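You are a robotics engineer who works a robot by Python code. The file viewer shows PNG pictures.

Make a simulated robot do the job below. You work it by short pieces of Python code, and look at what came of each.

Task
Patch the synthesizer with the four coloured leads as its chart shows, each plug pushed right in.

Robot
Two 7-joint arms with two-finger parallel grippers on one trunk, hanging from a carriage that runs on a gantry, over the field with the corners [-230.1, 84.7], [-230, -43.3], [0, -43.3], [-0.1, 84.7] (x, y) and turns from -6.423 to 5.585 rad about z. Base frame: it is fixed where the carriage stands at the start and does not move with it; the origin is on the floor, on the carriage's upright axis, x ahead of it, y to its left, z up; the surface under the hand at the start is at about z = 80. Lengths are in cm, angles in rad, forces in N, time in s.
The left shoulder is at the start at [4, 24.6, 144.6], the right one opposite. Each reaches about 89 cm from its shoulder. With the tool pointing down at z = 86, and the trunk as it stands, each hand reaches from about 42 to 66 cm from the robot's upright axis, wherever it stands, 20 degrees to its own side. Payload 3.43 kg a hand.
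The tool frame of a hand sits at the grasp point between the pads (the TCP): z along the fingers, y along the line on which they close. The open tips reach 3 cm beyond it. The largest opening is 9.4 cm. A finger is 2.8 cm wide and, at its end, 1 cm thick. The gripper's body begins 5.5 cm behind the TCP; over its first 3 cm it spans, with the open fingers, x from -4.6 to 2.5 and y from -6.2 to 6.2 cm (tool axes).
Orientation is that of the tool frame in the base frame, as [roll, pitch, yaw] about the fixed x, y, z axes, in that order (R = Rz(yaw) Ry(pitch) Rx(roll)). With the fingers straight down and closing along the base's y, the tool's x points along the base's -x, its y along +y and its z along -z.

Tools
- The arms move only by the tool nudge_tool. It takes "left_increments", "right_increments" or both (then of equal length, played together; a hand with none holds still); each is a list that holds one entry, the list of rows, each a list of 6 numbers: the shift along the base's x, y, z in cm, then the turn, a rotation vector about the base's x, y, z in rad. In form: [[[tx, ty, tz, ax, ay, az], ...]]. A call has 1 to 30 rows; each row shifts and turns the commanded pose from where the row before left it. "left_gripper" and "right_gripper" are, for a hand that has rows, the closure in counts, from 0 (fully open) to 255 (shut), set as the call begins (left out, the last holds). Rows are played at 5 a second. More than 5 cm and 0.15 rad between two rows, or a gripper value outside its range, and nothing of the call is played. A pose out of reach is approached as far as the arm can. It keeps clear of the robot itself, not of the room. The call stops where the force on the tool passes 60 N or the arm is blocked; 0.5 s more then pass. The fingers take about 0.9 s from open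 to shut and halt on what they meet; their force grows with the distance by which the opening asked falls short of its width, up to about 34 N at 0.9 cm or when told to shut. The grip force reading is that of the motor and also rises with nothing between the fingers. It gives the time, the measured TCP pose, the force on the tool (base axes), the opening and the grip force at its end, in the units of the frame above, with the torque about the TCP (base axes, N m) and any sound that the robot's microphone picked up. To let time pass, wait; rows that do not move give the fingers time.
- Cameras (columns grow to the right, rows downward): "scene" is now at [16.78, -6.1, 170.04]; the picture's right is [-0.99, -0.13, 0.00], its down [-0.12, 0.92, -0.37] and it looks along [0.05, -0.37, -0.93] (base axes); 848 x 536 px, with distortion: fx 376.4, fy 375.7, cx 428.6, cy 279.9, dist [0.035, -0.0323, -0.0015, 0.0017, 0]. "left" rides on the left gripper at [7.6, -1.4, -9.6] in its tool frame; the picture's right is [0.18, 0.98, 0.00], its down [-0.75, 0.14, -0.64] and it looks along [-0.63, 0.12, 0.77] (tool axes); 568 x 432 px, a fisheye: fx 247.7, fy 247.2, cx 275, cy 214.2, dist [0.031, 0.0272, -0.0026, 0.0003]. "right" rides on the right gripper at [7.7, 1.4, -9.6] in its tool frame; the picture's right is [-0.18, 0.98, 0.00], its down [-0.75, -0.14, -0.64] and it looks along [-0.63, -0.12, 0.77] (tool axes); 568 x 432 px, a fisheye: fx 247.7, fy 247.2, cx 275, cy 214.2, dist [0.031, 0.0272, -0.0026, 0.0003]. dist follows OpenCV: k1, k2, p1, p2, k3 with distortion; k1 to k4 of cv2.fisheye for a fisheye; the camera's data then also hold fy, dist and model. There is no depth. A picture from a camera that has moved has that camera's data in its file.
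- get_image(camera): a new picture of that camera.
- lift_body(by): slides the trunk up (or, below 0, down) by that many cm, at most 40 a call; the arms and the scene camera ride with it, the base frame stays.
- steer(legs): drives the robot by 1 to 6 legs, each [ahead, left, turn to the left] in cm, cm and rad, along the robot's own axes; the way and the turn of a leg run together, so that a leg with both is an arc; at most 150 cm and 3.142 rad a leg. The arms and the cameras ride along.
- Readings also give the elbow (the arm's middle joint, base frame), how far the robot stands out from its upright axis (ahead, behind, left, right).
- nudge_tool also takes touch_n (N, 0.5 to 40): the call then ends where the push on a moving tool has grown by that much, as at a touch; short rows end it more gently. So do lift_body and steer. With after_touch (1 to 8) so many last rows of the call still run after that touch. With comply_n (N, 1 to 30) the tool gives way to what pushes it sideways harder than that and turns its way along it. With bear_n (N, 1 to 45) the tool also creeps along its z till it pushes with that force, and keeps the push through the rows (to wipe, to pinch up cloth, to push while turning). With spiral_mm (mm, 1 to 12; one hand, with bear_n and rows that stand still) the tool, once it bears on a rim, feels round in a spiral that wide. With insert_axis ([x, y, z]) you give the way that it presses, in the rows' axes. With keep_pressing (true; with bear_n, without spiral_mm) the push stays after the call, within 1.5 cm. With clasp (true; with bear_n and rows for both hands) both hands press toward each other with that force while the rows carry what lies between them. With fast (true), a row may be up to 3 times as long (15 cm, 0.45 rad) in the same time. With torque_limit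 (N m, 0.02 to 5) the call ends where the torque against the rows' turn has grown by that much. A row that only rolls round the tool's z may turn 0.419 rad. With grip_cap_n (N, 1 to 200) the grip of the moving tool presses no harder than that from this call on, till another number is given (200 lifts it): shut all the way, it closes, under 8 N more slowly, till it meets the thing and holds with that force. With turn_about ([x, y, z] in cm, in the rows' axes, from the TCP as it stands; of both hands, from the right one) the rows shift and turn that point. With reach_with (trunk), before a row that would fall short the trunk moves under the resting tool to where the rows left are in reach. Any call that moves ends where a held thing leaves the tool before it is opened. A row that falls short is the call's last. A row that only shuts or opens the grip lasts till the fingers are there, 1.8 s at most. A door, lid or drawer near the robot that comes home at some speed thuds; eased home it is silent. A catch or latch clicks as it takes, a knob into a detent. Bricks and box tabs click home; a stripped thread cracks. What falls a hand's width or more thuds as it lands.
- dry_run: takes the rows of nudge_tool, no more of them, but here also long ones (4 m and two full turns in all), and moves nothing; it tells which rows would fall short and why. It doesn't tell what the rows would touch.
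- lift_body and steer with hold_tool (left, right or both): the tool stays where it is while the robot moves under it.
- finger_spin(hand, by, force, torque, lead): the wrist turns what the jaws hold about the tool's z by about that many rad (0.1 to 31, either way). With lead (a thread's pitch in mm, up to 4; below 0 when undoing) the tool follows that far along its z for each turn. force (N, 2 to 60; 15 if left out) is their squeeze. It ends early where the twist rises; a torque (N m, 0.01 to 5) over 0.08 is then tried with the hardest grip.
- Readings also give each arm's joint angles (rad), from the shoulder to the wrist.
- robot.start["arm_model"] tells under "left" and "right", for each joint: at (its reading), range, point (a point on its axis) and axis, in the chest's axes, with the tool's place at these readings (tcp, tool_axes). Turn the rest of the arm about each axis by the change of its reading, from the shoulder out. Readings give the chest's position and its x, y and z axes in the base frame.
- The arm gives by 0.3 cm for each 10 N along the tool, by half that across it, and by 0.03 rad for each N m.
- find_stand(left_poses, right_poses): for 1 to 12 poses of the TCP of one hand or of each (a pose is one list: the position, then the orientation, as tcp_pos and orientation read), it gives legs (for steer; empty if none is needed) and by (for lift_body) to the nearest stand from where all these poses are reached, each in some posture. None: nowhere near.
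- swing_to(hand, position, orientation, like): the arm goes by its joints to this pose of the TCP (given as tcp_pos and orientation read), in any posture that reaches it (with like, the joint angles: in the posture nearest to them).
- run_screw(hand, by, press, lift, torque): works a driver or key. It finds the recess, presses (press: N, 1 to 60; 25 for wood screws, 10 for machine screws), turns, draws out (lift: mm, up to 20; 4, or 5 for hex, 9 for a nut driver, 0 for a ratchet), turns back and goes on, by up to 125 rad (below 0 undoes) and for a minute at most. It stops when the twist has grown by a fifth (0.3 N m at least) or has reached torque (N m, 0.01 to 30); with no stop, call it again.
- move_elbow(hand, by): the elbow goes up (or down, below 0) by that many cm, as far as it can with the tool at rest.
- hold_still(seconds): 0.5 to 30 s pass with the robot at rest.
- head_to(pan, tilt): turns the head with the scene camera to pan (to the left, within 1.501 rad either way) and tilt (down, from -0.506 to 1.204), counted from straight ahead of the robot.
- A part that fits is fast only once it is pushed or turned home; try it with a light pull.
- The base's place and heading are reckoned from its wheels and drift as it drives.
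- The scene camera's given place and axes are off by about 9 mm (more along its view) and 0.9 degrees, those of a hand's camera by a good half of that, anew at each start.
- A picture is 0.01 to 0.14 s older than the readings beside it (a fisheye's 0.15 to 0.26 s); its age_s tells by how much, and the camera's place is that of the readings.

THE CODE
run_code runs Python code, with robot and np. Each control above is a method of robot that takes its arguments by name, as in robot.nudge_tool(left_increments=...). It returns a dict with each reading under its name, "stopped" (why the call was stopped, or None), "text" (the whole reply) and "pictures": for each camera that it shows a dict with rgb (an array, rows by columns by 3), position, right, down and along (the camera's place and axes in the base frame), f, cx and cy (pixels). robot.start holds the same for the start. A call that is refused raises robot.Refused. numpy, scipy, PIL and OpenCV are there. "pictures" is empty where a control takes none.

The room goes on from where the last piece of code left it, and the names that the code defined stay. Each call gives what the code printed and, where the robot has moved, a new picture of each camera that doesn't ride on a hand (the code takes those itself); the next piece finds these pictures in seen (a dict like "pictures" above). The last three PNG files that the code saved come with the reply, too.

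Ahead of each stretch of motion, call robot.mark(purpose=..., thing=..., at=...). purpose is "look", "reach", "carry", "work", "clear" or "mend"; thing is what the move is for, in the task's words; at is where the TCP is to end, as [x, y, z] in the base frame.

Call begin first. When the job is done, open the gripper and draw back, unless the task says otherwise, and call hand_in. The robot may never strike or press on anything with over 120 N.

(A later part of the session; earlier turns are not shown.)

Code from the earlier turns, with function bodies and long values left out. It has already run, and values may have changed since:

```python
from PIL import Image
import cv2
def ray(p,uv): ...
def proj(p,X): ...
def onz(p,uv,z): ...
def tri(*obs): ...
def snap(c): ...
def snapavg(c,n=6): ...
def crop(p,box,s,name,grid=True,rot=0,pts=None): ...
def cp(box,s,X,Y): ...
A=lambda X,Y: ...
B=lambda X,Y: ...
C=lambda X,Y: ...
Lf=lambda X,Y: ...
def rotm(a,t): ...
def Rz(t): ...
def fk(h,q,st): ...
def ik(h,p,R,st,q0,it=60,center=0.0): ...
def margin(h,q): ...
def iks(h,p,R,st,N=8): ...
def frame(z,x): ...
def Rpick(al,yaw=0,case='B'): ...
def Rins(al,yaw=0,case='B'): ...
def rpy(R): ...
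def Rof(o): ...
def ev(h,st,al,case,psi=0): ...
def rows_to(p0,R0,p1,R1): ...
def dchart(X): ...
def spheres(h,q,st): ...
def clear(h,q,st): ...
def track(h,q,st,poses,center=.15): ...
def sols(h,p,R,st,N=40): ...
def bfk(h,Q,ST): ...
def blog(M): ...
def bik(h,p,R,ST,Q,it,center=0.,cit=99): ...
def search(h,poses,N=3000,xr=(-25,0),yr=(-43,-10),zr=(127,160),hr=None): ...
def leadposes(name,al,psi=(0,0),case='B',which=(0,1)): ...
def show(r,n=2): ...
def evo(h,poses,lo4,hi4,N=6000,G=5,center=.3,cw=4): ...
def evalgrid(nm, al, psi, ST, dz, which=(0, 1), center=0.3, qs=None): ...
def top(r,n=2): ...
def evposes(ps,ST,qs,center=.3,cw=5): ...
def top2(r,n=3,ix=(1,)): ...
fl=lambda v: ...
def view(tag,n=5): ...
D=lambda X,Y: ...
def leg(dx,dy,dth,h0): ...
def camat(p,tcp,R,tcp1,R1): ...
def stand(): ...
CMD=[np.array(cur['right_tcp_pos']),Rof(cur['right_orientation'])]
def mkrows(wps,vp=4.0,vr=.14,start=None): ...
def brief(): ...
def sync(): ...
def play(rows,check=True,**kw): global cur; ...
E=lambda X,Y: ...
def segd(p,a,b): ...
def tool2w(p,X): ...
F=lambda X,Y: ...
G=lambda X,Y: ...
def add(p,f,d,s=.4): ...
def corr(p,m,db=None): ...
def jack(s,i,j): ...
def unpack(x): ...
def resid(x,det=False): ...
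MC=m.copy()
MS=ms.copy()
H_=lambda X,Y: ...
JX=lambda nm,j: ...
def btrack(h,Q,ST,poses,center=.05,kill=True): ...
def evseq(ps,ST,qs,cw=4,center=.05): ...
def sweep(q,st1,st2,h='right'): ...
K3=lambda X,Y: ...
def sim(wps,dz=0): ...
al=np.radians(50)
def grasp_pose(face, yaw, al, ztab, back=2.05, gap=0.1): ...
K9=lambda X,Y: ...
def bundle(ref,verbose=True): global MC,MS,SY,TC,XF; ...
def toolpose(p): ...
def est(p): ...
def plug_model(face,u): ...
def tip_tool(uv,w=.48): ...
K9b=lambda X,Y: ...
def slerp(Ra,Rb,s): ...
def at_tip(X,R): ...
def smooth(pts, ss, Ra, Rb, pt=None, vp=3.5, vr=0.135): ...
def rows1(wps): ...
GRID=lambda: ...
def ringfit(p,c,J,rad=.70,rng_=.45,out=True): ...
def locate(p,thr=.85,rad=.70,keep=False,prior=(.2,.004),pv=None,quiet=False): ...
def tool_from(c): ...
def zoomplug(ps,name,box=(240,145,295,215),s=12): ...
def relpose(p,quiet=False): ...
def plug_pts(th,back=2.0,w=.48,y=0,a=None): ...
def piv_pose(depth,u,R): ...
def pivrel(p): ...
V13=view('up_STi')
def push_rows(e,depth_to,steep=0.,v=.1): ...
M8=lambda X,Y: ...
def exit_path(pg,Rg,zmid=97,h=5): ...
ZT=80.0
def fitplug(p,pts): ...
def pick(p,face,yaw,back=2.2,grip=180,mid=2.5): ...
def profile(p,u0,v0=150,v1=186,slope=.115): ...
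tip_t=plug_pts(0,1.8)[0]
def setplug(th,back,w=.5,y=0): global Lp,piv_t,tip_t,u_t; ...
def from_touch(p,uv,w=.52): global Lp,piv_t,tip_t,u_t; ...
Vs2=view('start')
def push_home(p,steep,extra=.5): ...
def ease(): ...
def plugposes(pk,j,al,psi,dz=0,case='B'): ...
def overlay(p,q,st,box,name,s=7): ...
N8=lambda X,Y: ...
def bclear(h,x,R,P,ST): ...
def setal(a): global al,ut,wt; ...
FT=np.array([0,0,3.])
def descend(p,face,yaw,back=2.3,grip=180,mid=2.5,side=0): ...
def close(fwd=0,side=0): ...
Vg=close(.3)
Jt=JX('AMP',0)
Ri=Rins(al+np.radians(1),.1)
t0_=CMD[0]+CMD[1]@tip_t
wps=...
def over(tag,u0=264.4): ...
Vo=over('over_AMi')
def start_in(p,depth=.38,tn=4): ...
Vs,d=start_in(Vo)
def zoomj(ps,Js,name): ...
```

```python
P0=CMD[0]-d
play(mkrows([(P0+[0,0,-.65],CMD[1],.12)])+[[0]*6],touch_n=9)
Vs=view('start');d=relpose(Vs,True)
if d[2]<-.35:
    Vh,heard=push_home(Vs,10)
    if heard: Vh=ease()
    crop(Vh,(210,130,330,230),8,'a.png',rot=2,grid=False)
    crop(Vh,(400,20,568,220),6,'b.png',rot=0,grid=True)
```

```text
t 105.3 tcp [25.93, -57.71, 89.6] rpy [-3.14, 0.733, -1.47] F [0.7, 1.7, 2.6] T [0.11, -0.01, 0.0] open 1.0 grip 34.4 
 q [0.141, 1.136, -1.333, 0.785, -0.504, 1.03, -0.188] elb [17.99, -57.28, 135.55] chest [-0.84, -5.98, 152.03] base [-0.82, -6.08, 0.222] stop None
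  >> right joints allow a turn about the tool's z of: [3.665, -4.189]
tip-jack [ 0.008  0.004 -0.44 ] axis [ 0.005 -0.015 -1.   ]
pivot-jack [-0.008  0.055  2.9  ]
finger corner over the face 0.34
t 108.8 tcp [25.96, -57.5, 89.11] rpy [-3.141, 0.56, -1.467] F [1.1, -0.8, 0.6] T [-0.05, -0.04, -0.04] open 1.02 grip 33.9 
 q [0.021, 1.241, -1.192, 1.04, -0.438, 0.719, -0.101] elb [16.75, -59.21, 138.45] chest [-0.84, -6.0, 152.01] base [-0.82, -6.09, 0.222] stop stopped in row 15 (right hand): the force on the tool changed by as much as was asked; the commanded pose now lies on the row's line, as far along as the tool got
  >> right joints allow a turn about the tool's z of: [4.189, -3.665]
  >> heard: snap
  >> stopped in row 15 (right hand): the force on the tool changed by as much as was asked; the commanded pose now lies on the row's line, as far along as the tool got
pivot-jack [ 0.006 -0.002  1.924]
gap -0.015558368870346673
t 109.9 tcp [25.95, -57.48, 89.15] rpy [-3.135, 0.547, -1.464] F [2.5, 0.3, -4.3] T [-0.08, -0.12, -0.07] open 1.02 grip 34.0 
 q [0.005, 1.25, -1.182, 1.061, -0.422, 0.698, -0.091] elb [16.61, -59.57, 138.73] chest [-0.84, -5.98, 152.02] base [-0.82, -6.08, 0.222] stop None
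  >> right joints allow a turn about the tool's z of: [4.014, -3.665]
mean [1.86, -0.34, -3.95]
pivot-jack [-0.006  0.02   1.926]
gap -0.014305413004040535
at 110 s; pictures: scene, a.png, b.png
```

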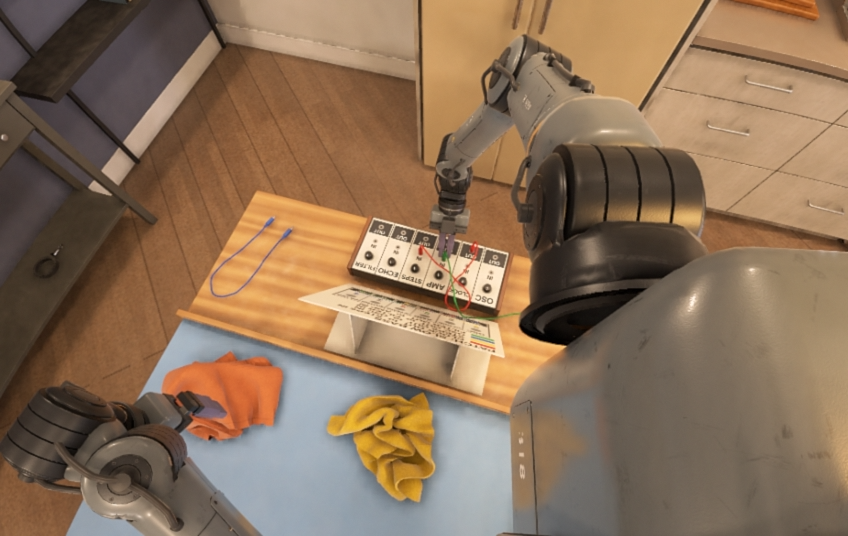

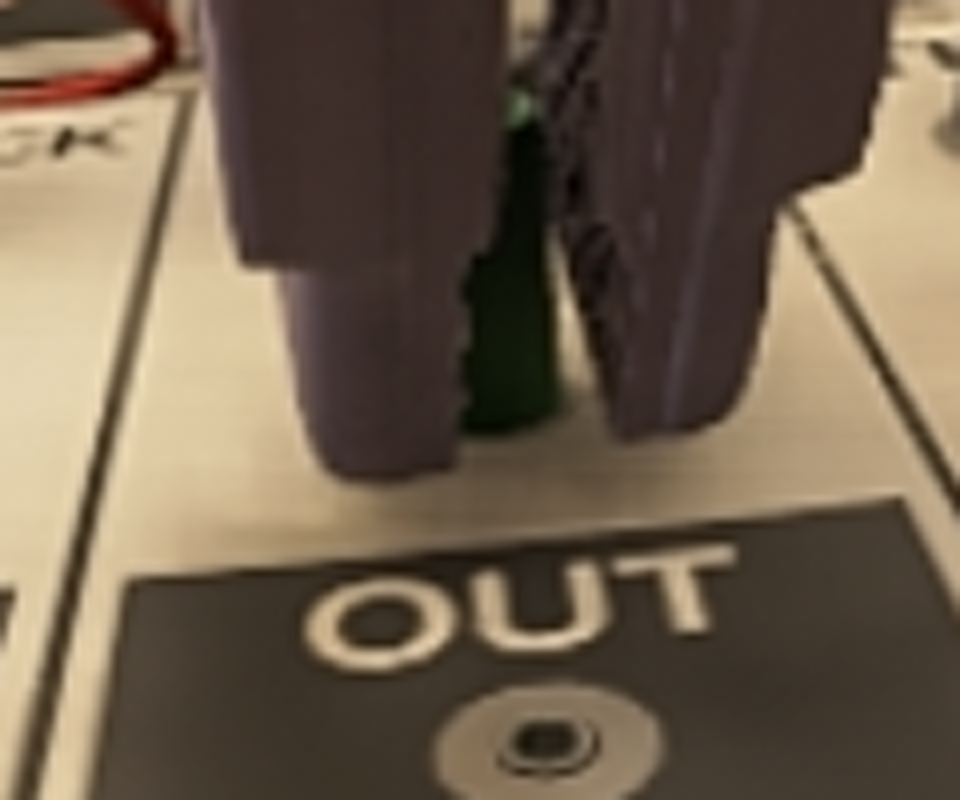

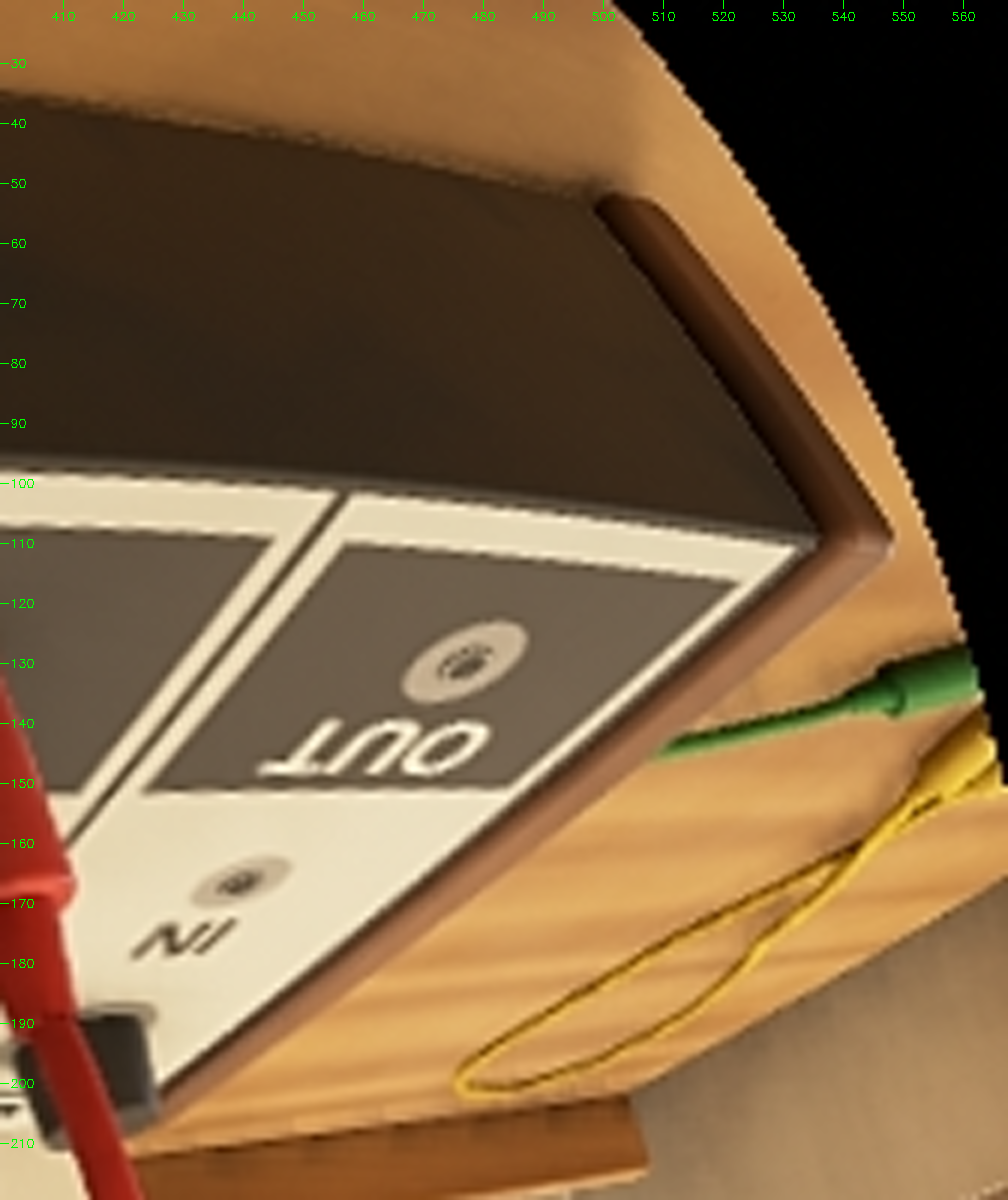

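```python
ch=locate(Vh,rad=.715,quiet=True);O6=lambda X,Y:cp((400,20),6,X,Y)
W=[onz(ch,O6(*u),z) for u,z in[((975,669),80.6),((893,690),80.6),((850,702),80.6),((760,725),80.35),((660,748),80.2)]];print(np.array(W))
S7=snapavg('scene');cs=corr(S7,MS);crop(S7,(400,220,560,360),8,'a.png')
d=W[0]-W[2];yaw=np.arctan2(d[0],-d[1]);face=W[1]+2.6*d/np.linalg.norm(d);print(face,yaw)
for ad in[47,40,33,26]:
  for dy in[0,.3,-.3,-.5]:
    pg,Rg=grasp_pose(face,yaw+dy,np.radians(ad),ZT,2.2);c0,out,c1=exit_path(pg,Rg)
    wps=smooth([c0,out,out+[-1,-4,7],[10,-64,98],[-5,-56,93],c1],[0,0,0,.25,.8,1],CMD[1],Rg,FT)
    print(ad,dy,end=' ');sim(wps+[(pg,Rg)])
```

```text
[[-11.708 -54.034  80.6  ]
 [ -9.604 -53.035  80.6  ]
 [ -8.579 -52.492  80.6  ]
 [ -7.02  -51.095  80.35 ]
 [ -4.876 -49.846  80.2  ]]
[-11.936 -54.185  80.6  ] -1.1128135744223604
47 0 sim ok True margin [0.53] clear chart/table/self [[ 5.7  5.  21.9]] sv [0.16] q [-0.22  0.89 -1.28  1.23 -0.89 -0.52  1.54]
47 0.3 sim ok True margin [0.51] clear chart/table/self [[ 3.3  6.3 19.8]] sv [0.16] q [-0.26  0.83 -1.28  1.28 -0.86 -0.82  1.39]
47 -0.3 sim ok True margin [0.59] clear chart/table/self [[ 7.7  4.9 23. ]] sv [0.16] q [-0.21  0.93 -1.28  1.14 -0.87 -0.21  1.65]
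47 -0.5 sim ok True margin [0.64] clear chart/table/self [[ 9.3  4.8 23.3]] sv [0.16] q [-0.2   0.94 -1.31  1.06 -0.83  0.01  1.72]
40 0 sim ok True margin [0.59] clear chart/table/self [[ 7.9  6.3 21.9]] sv [0.16] q [-0.27  0.97 -1.32  1.34 -0.69 -0.52  1.5 ]
40 0.3 sim ok True margin [0.55] clear chart/table/self [[ 6.4  7.3 19.7]] sv [0.16] q [-0.31  0.92 -1.32  1.39 -0.63 -0.8   1.29]
40 -0.3 sim ok True margin [0.65] clear chart/table/self [[ 9.1  6.5 23. ]] sv [0.16] q [-0.26  1.   -1.32  1.27 -0.67 -0.24  1.67]
40 -0.5 sim ok True margin [0.69] clear chart/table/self [[10.3  6.8 23.3]] sv [0.16] q [-0.26  1.02 -1.34  1.2  -0.63 -0.04  1.78]
33 0 sim ok True margin [0.6] clear chart/table/self [[10.2  7.8 21.8]] sv [0.16] q [-0.31  1.02 -1.37  1.41 -0.47 -0.51  1.44]
33 0.3 sim ok True margin [0.57] clear chart/table/self [[ 9.3  8.6 19.7]] sv [0.16] q [-0.35  0.98 -1.37  1.45 -0.39 -0.75  1.18]
33 -0.3 sim ok True margin [0.64] clear chart/table/self [[10.5  8.1 22.9]] sv [0.16] q [-0.31  1.06 -1.36  1.35 -0.47 -0.26  1.66]
33 -0.5 sim ok True margin [0.68] clear chart/table/self [[11.4  8.5 23.3]] sv [0.16] q [-0.31  1.07 -1.38  1.3  -0.43 -0.09  1.8 ]
26 0 sim ok True margin [0.62] clear chart/table/self [[12.6  9.4 21.9]] sv [0.16] q [-0.36  1.06 -1.41  1.45 -0.23 -0.49  1.37]
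26 0.3 sim ok True margin [0.59] clear chart/table/self [[11.9 10.  19.8]] sv [0.16] q [-0.39  1.02 -1.43  1.47 -0.14 -0.68  1.07]
26 -0.3 sim ok True margin [0.65] clear chart/table/self [[12.   9.8 22.9]] sv [0.16] q [-0.35  1.09 -1.42  1.4  -0.25 -0.29  1.63]
26 -0.5 sim ok True margin [0.68] clear chart/table/self [[12.4 10.2 23.3]] sv [0.16] q [-0.35  1.1  -1.43  1.36 -0.22 -0.15  1.8 ]
at 110 s; pictures: a.png
```

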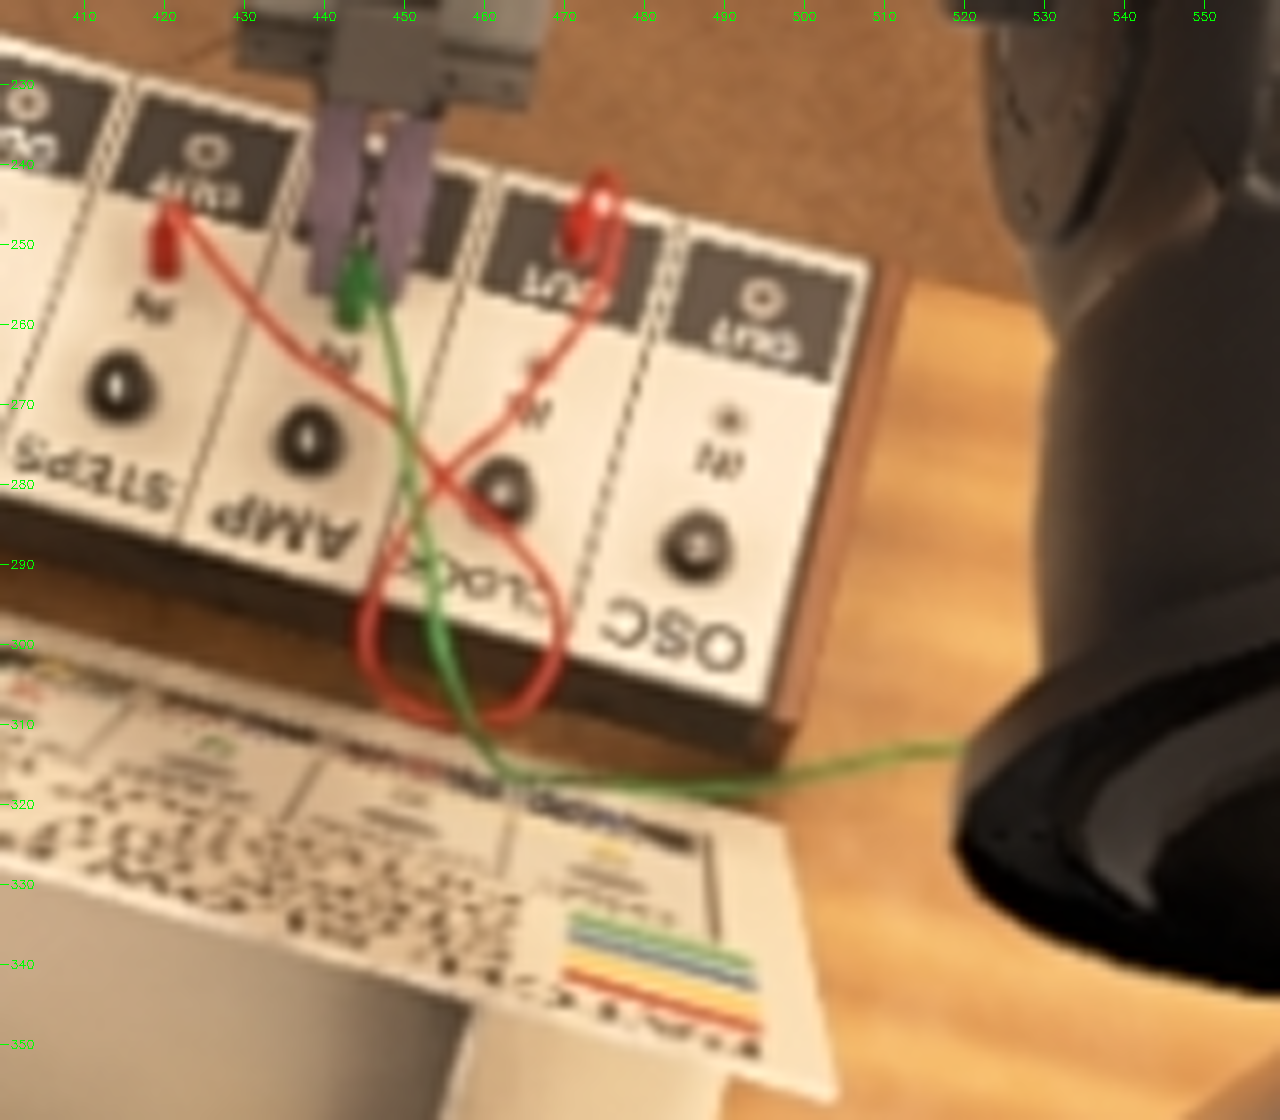

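```python
pg,Rg=grasp_pose(face,yaw,al,ZT,2.1);c0,out,c1=exit_path(pg,Rg,h=4.5)
wps=smooth([c0,out,out+[-1,-4,7],[10,-64,98],[-5,-56,93],c1],[0,0,0,.25,.8,1],CMD[1],Rg,FT)
ok,cc=sim(wps+[(pg,Rg)]);t=robot.dry_run(right_increments=[rows1(wps+[(pg,Rg)])])['text'];assert ok and cc.min()>3 and 'every' in t
robot.mark(purpose='clear',thing='green plug in AMP IN',at=fl(wps[1][0]))
play([[0]*6],right_gripper=165,check=False)
Vr=view('rel_AMi')
robot.mark(purpose='reach',thing='green lead, second plug',at=fl(pg))
play(rows1(wps)+[[0]*6])
Vp=view('pre_g2');crop(Vp,(200,130,340,270),9,'c.png');crop(Vr,(210,130,330,250),6,'b.png',rot=2,grid=False);crop(Vp,(0,0,568,432),2,'a.png')
```

```text
sim ok True margin [0.54] clear chart/table/self [[ 5.8  5.1 21.9]] sv [0.16] q [-0.22  0.89 -1.28  1.23 -0.89 -0.52  1.53]
t 111.1 tcp [25.94, -57.49, 89.15] rpy [-3.135, 0.547, -1.466] F [-0.7, 0.1, 0.3] T [-0.01, -0.01, -0.02] open 3.3 grip 0.0 
 q [0.005, 1.25, -1.18, 1.063, -0.421, 0.698, -0.089] elb [16.61, -59.57, 138.73] chest [-0.85, -5.99, 152.03] base [-0.82, -6.08, 0.222] stop None
  >> right joints allow a turn about the tool's z of: [4.014, -3.665]
t 115.3 tcp [-8.82, -52.81, 87.83] rpy [-3.138, -0.83, -2.687] F [-0.1, -0.1, 0.8] T [0.0, -0.03, -0.02] open 3.3 grip 0.2 
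 q [-0.241, 1.012, -1.278, 1.45, -0.946, -0.557, 1.653] elb [10.35, -56.51, 131.81] chest [-0.84, -6.02, 152.03] base [-0.82, -6.09, 0.222] stop None
  >> right joints allow a turn about the tool's z of: [4.712, -5.061]
at 115 s; pictures: scene, c.png, b.png, a.png
```

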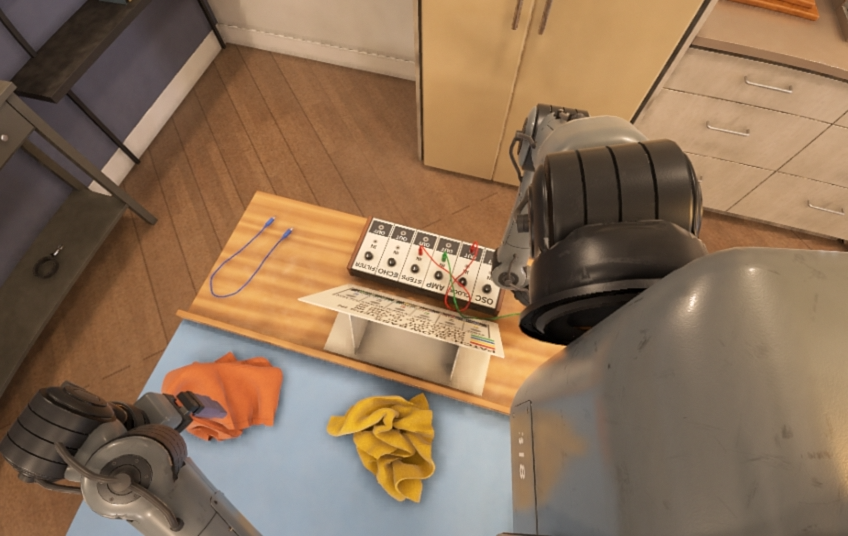

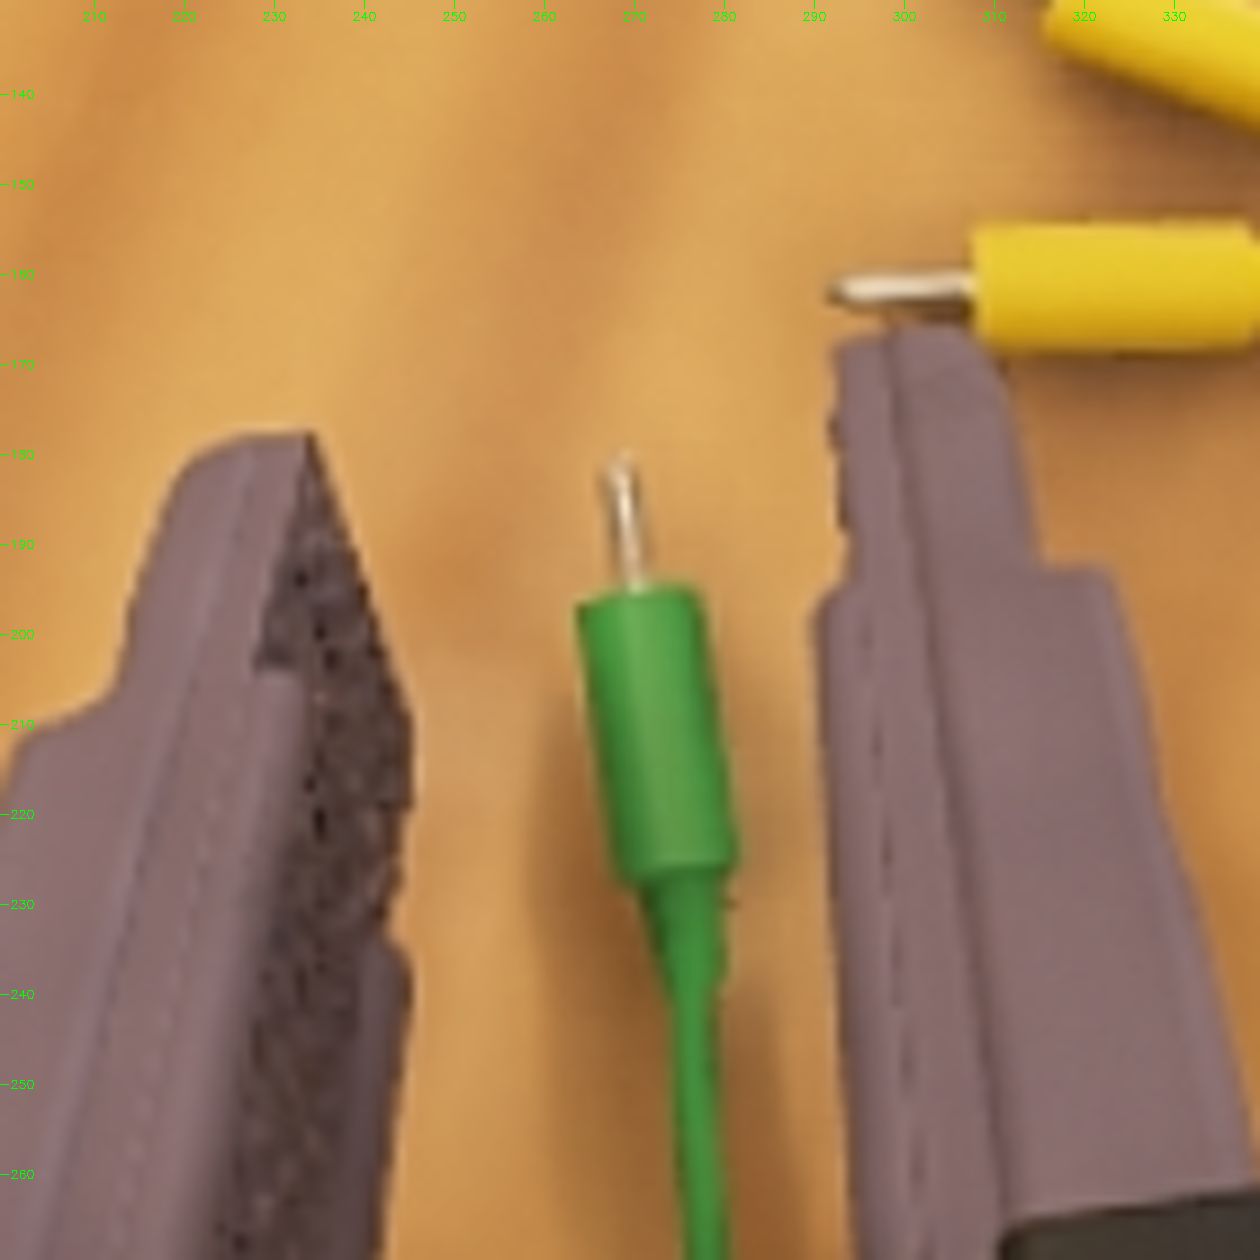

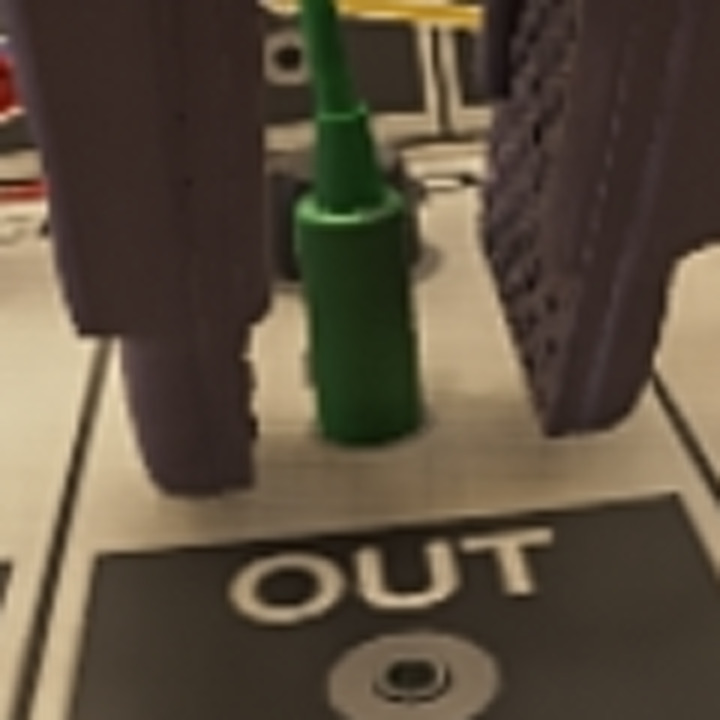

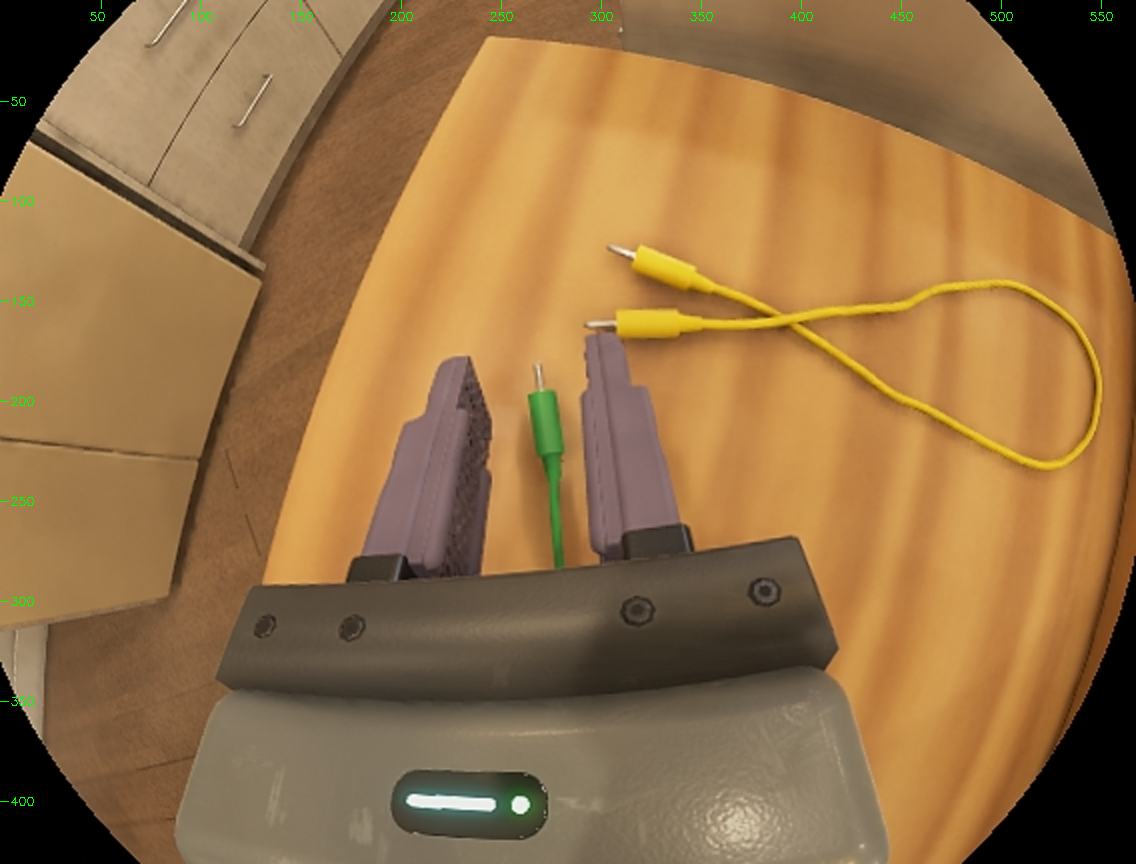

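```python
Vpg2=Vp
face,yaw=fitplug(Vp,{'tip':K9b(621,461),'fl':K9b(576,606),'fr':K9b(699,584),'rl':K9b(616,885),'rr':K9b(741,866)})
Va=descend(Vp,face,yaw,back=2.1)
```

```text
plug [-11.08  -54.687  -1.096] res 0.05
sim ok True margin [0.57] clear chart/table/self [[ 5.7  4.3 23.1]] sv [0.4] q [-0.2   0.89 -1.29  1.22 -0.9  -0.52  1.53]
t 118.9 tcp [-8.32, -52.93, 83.25] rpy [3.134, -0.82, -2.662] F [0.7, -0.4, -0.2] T [0.02, 0.01, -0.01] open 2.74 grip 0.1 
 q [-0.183, 0.892, -1.325, 1.227, -0.887, -0.506, 1.541] elb [10.33, -53.87, 128.67] chest [-0.85, -6.0, 152.02] base [-0.82, -6.08, 0.222] stop None
  >> right joints allow a turn about the tool's z of: [4.712, -5.061]
  >> a touch in row 8; it went on from row 19
over planned [-0.216  0.19   0.133]
at 119 s; pictures: scene, c.png
```

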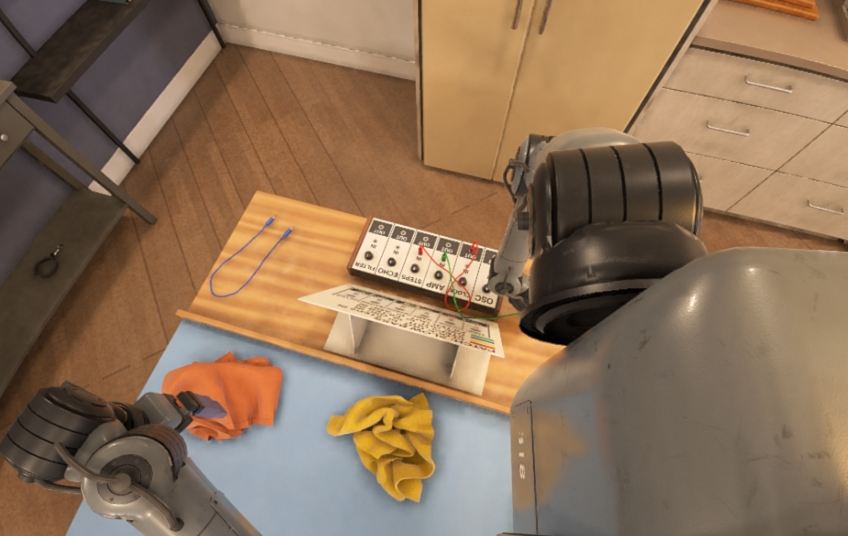

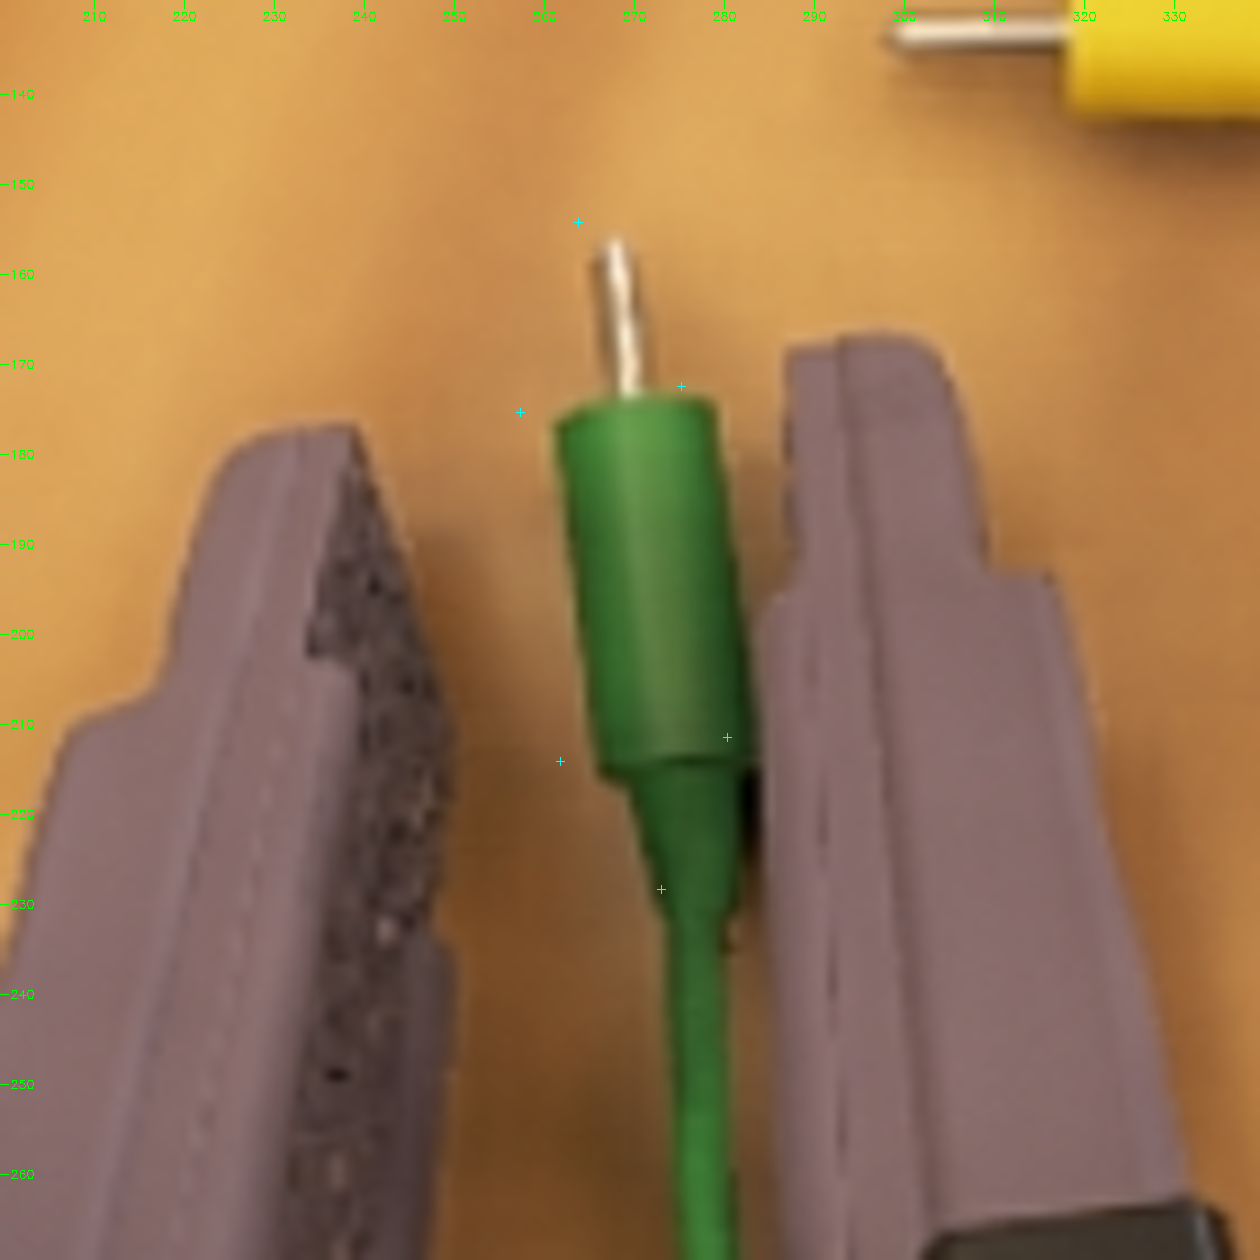

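```python
Vg=close();zoomplug([Va,Vg],'c.png',box=(235,145,295,235),s=9);profile(Vg,264.4)
setplug(0,1.94,.62);Jt=JX('FILTER',1);t0_=CMD[0]+CMD[1]@tip_t
def carry_g2(psi):
    Ri=Rins(al+np.radians(1),psi)
    return smooth([t0_,t0_+[0,0,5],[-3,-55,94],[12,-52,97],[28,-52,97],[39,-56,94],Jt+[0,0,4],Jt+[0,0,1.3]],[0,.03,.35,.75,1,1,1,1],CMD[1],Ri,vp=3.2)+[(at_tip(Jt+[0,0,.8],Ri),Ri)],Ri
for psi in[-.8,-.95,-1.1]:
    wps,Ri=carry_g2(psi)
    R2=Rins(np.radians(58),psi);ex=[(at_tip(Jt-[0,0,.6],Ri),Ri),(at_tip(Jt-[0,0,1.9],R2),R2)]
    print(psi,len(wps));sim(wps+ex);print(robot.dry_run(right_increments=[mkrows(wps+ex,9,9)])['text'])
```

```text
t 119.7 tcp [-8.32, -52.92, 83.25] rpy [3.134, -0.82, -2.662] F [0.3, -0.4, -0.4] T [-0.04, -0.03, -0.02] open 1.07 grip 33.8 
 q [-0.185, 0.892, -1.325, 1.227, -0.887, -0.506, 1.541] elb [10.33, -53.87, 128.67] chest [-0.85, -5.99, 152.02] base [-0.82, -6.08, 0.222] stop None
  >> right joints allow a turn about the tool's z of: [4.712, -5.061]
v [150, 151, 152, 153, 154, 155, 156, 157, 158, 159, 160, 161, 162, 163, 164, 165, 166, 167, 168, 169, 170, 171, 172, 173, 174, 175, 176, 177, 178, 179, 180, 181, 182, 183, 184, 185]
   [209, 209, 210, 210, 209, 209, 207, 213, 240, 232, 233, 234, 232, 221, 204, 196, 207, 219, 220, 222, 226, 223, 213, 205, 157, 112, 90, 88, 88, 87, 88, 87, 85, 84, 84, 82]
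   [151, 151, 152, 152, 152, 153, 156, 170, 208, 207, 210, 210, 206, 193, 175, 169, 181, 194, 195, 197, 200, 196, 186, 186, 157, 133, 127, 131, 131, 128, 129, 127, 123, 120, 118, 114]
   [85, 85, 86, 86, 87, 89, 95, 120, 171, 178, 181, 180, 172, 157, 141, 135, 149, 162, 164, 164, 167, 162, 150, 146, 108, 75, 63, 64, 65, 63, 65, 63, 61, 60, 61, 58]
model tip px [264.191 157.226] edge [265.029 174.619]
-0.8 25
sim ok True margin [0.45] clear chart/table/self [[ 7.7  6.5 22.1]] sv [0.14] q [ 0.3   1.08 -1.37  0.7  -0.02  0.66  0.99]
every row is in reach
-0.95 25
sim ok True margin [0.44] clear chart/table/self [[ 7.7  5.7 22.2]] sv [0.21] q [ 0.23  1.12 -1.31  0.83  0.04  0.52  1.13]
every row is in reach
-1.1 25
sim ok True margin [0.43] clear chart/table/self [[ 7.7  4.4 22.3]] sv [0.26] q [ 0.17  1.15 -1.26  0.93  0.07  0.39  1.25]
every row is in reach
at 120 s; pictures: scene, c.png
```

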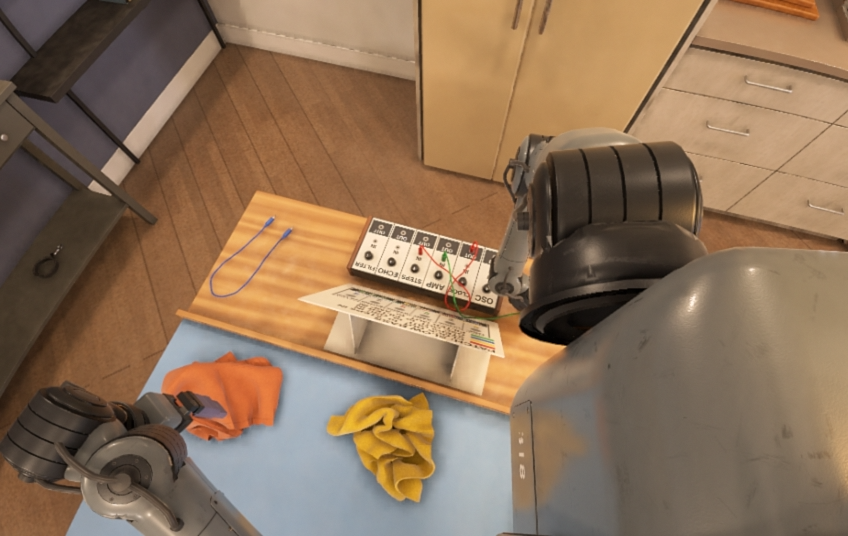

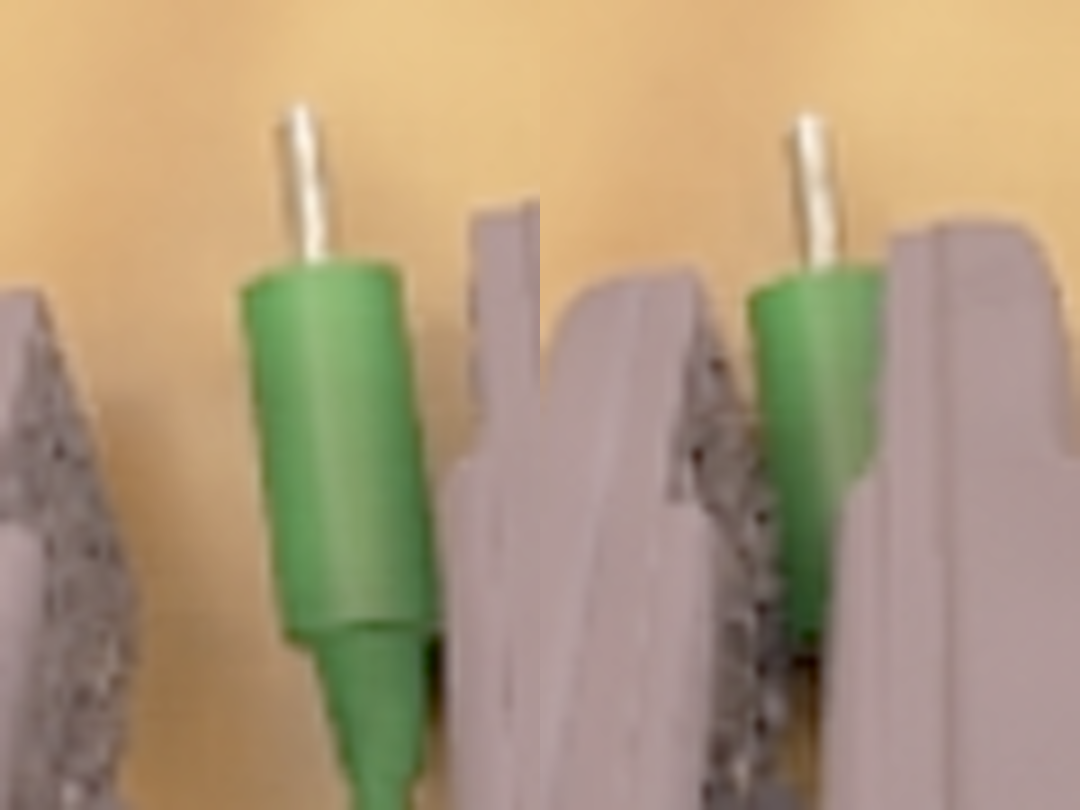

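```python
setplug(0,1.97,.6);wps,Ri=carry_g2(-.88)
robot.mark(purpose='carry',thing='green plug to FILTER OUT',at=fl(at_tip(Jt,Ri)))
play(rows1(wps)+[[0]*6])
Vo=over('over_FIo');S8=snapavg('scene',3);crop(S8,(330,170,530,330),6,'b.png')
```

```text
model tip px [264.193 156.911] edge [265.03  174.254]
t 125.2 tcp [43.8, -62.03, 91.09] rpy [-3.141, 0.734, -2.453] F [0.3, -0.2, 0.5] T [-0.02, -0.03, 0.0] open 1.06 grip 34.1 
 q [0.082, 1.105, -1.133, 0.752, 0.173, 0.724, 1.082] elb [17.28, -56.92, 134.4] chest [-0.85, -5.98, 152.02] base [-0.82, -6.08, 0.222] stop None
  >> right joints allow a turn about the tool's z of: [2.967, -4.887]
rings [('ECi', 0.99), ('ECo', 0.99), ('FIi', 0.96), ('FIo', 0.99)] rms 0.09 shift [ 0.168 -0.01   0.088] [-0.001  0.003  0.001]
tip-jack [ 0.259 -0.123  0.871] axis [-0.013 -0.01  -1.   ]
v [150, 151, 152, 153, 154, 155, 156, 157, 158, 159, 160, 161, 162, 163, 164, 165, 166, 167, 168, 169, 170, 171, 172, 173, 174, 175, 176, 177, 178, 179, 180, 181, 182, 183, 184, 185]
   [78, 81, 81, 82, 82, 81, 85, 96, 92, 87, 88, 90, 91, 93, 93, 93, 92, 91, 89, 87, 86, 84, 85, 89, 59, 31, 22, 22, 22, 20, 20, 19, 17, 16, 16, 15]
   [67, 71, 71, 71, 71, 70, 74, 84, 80, 75, 75, 77, 78, 78, 78, 77, 75, 73, 71, 69, 68, 66, 67, 74, 54, 36, 35, 38, 38, 37, 36, 35, 32, 31, 29, 28]
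   [54, 58, 58, 58, 58, 57, 60, 69, 64, 59, 59, 60, 61, 61, 60, 59, 56, 54, 52, 50, 48, 46, 45, 52, 30, 13, 11, 13, 14, 12, 12, 11, 11, 10, 9, 8]
at 126 s; pictures: scene, a.png, c.png, b.png
```

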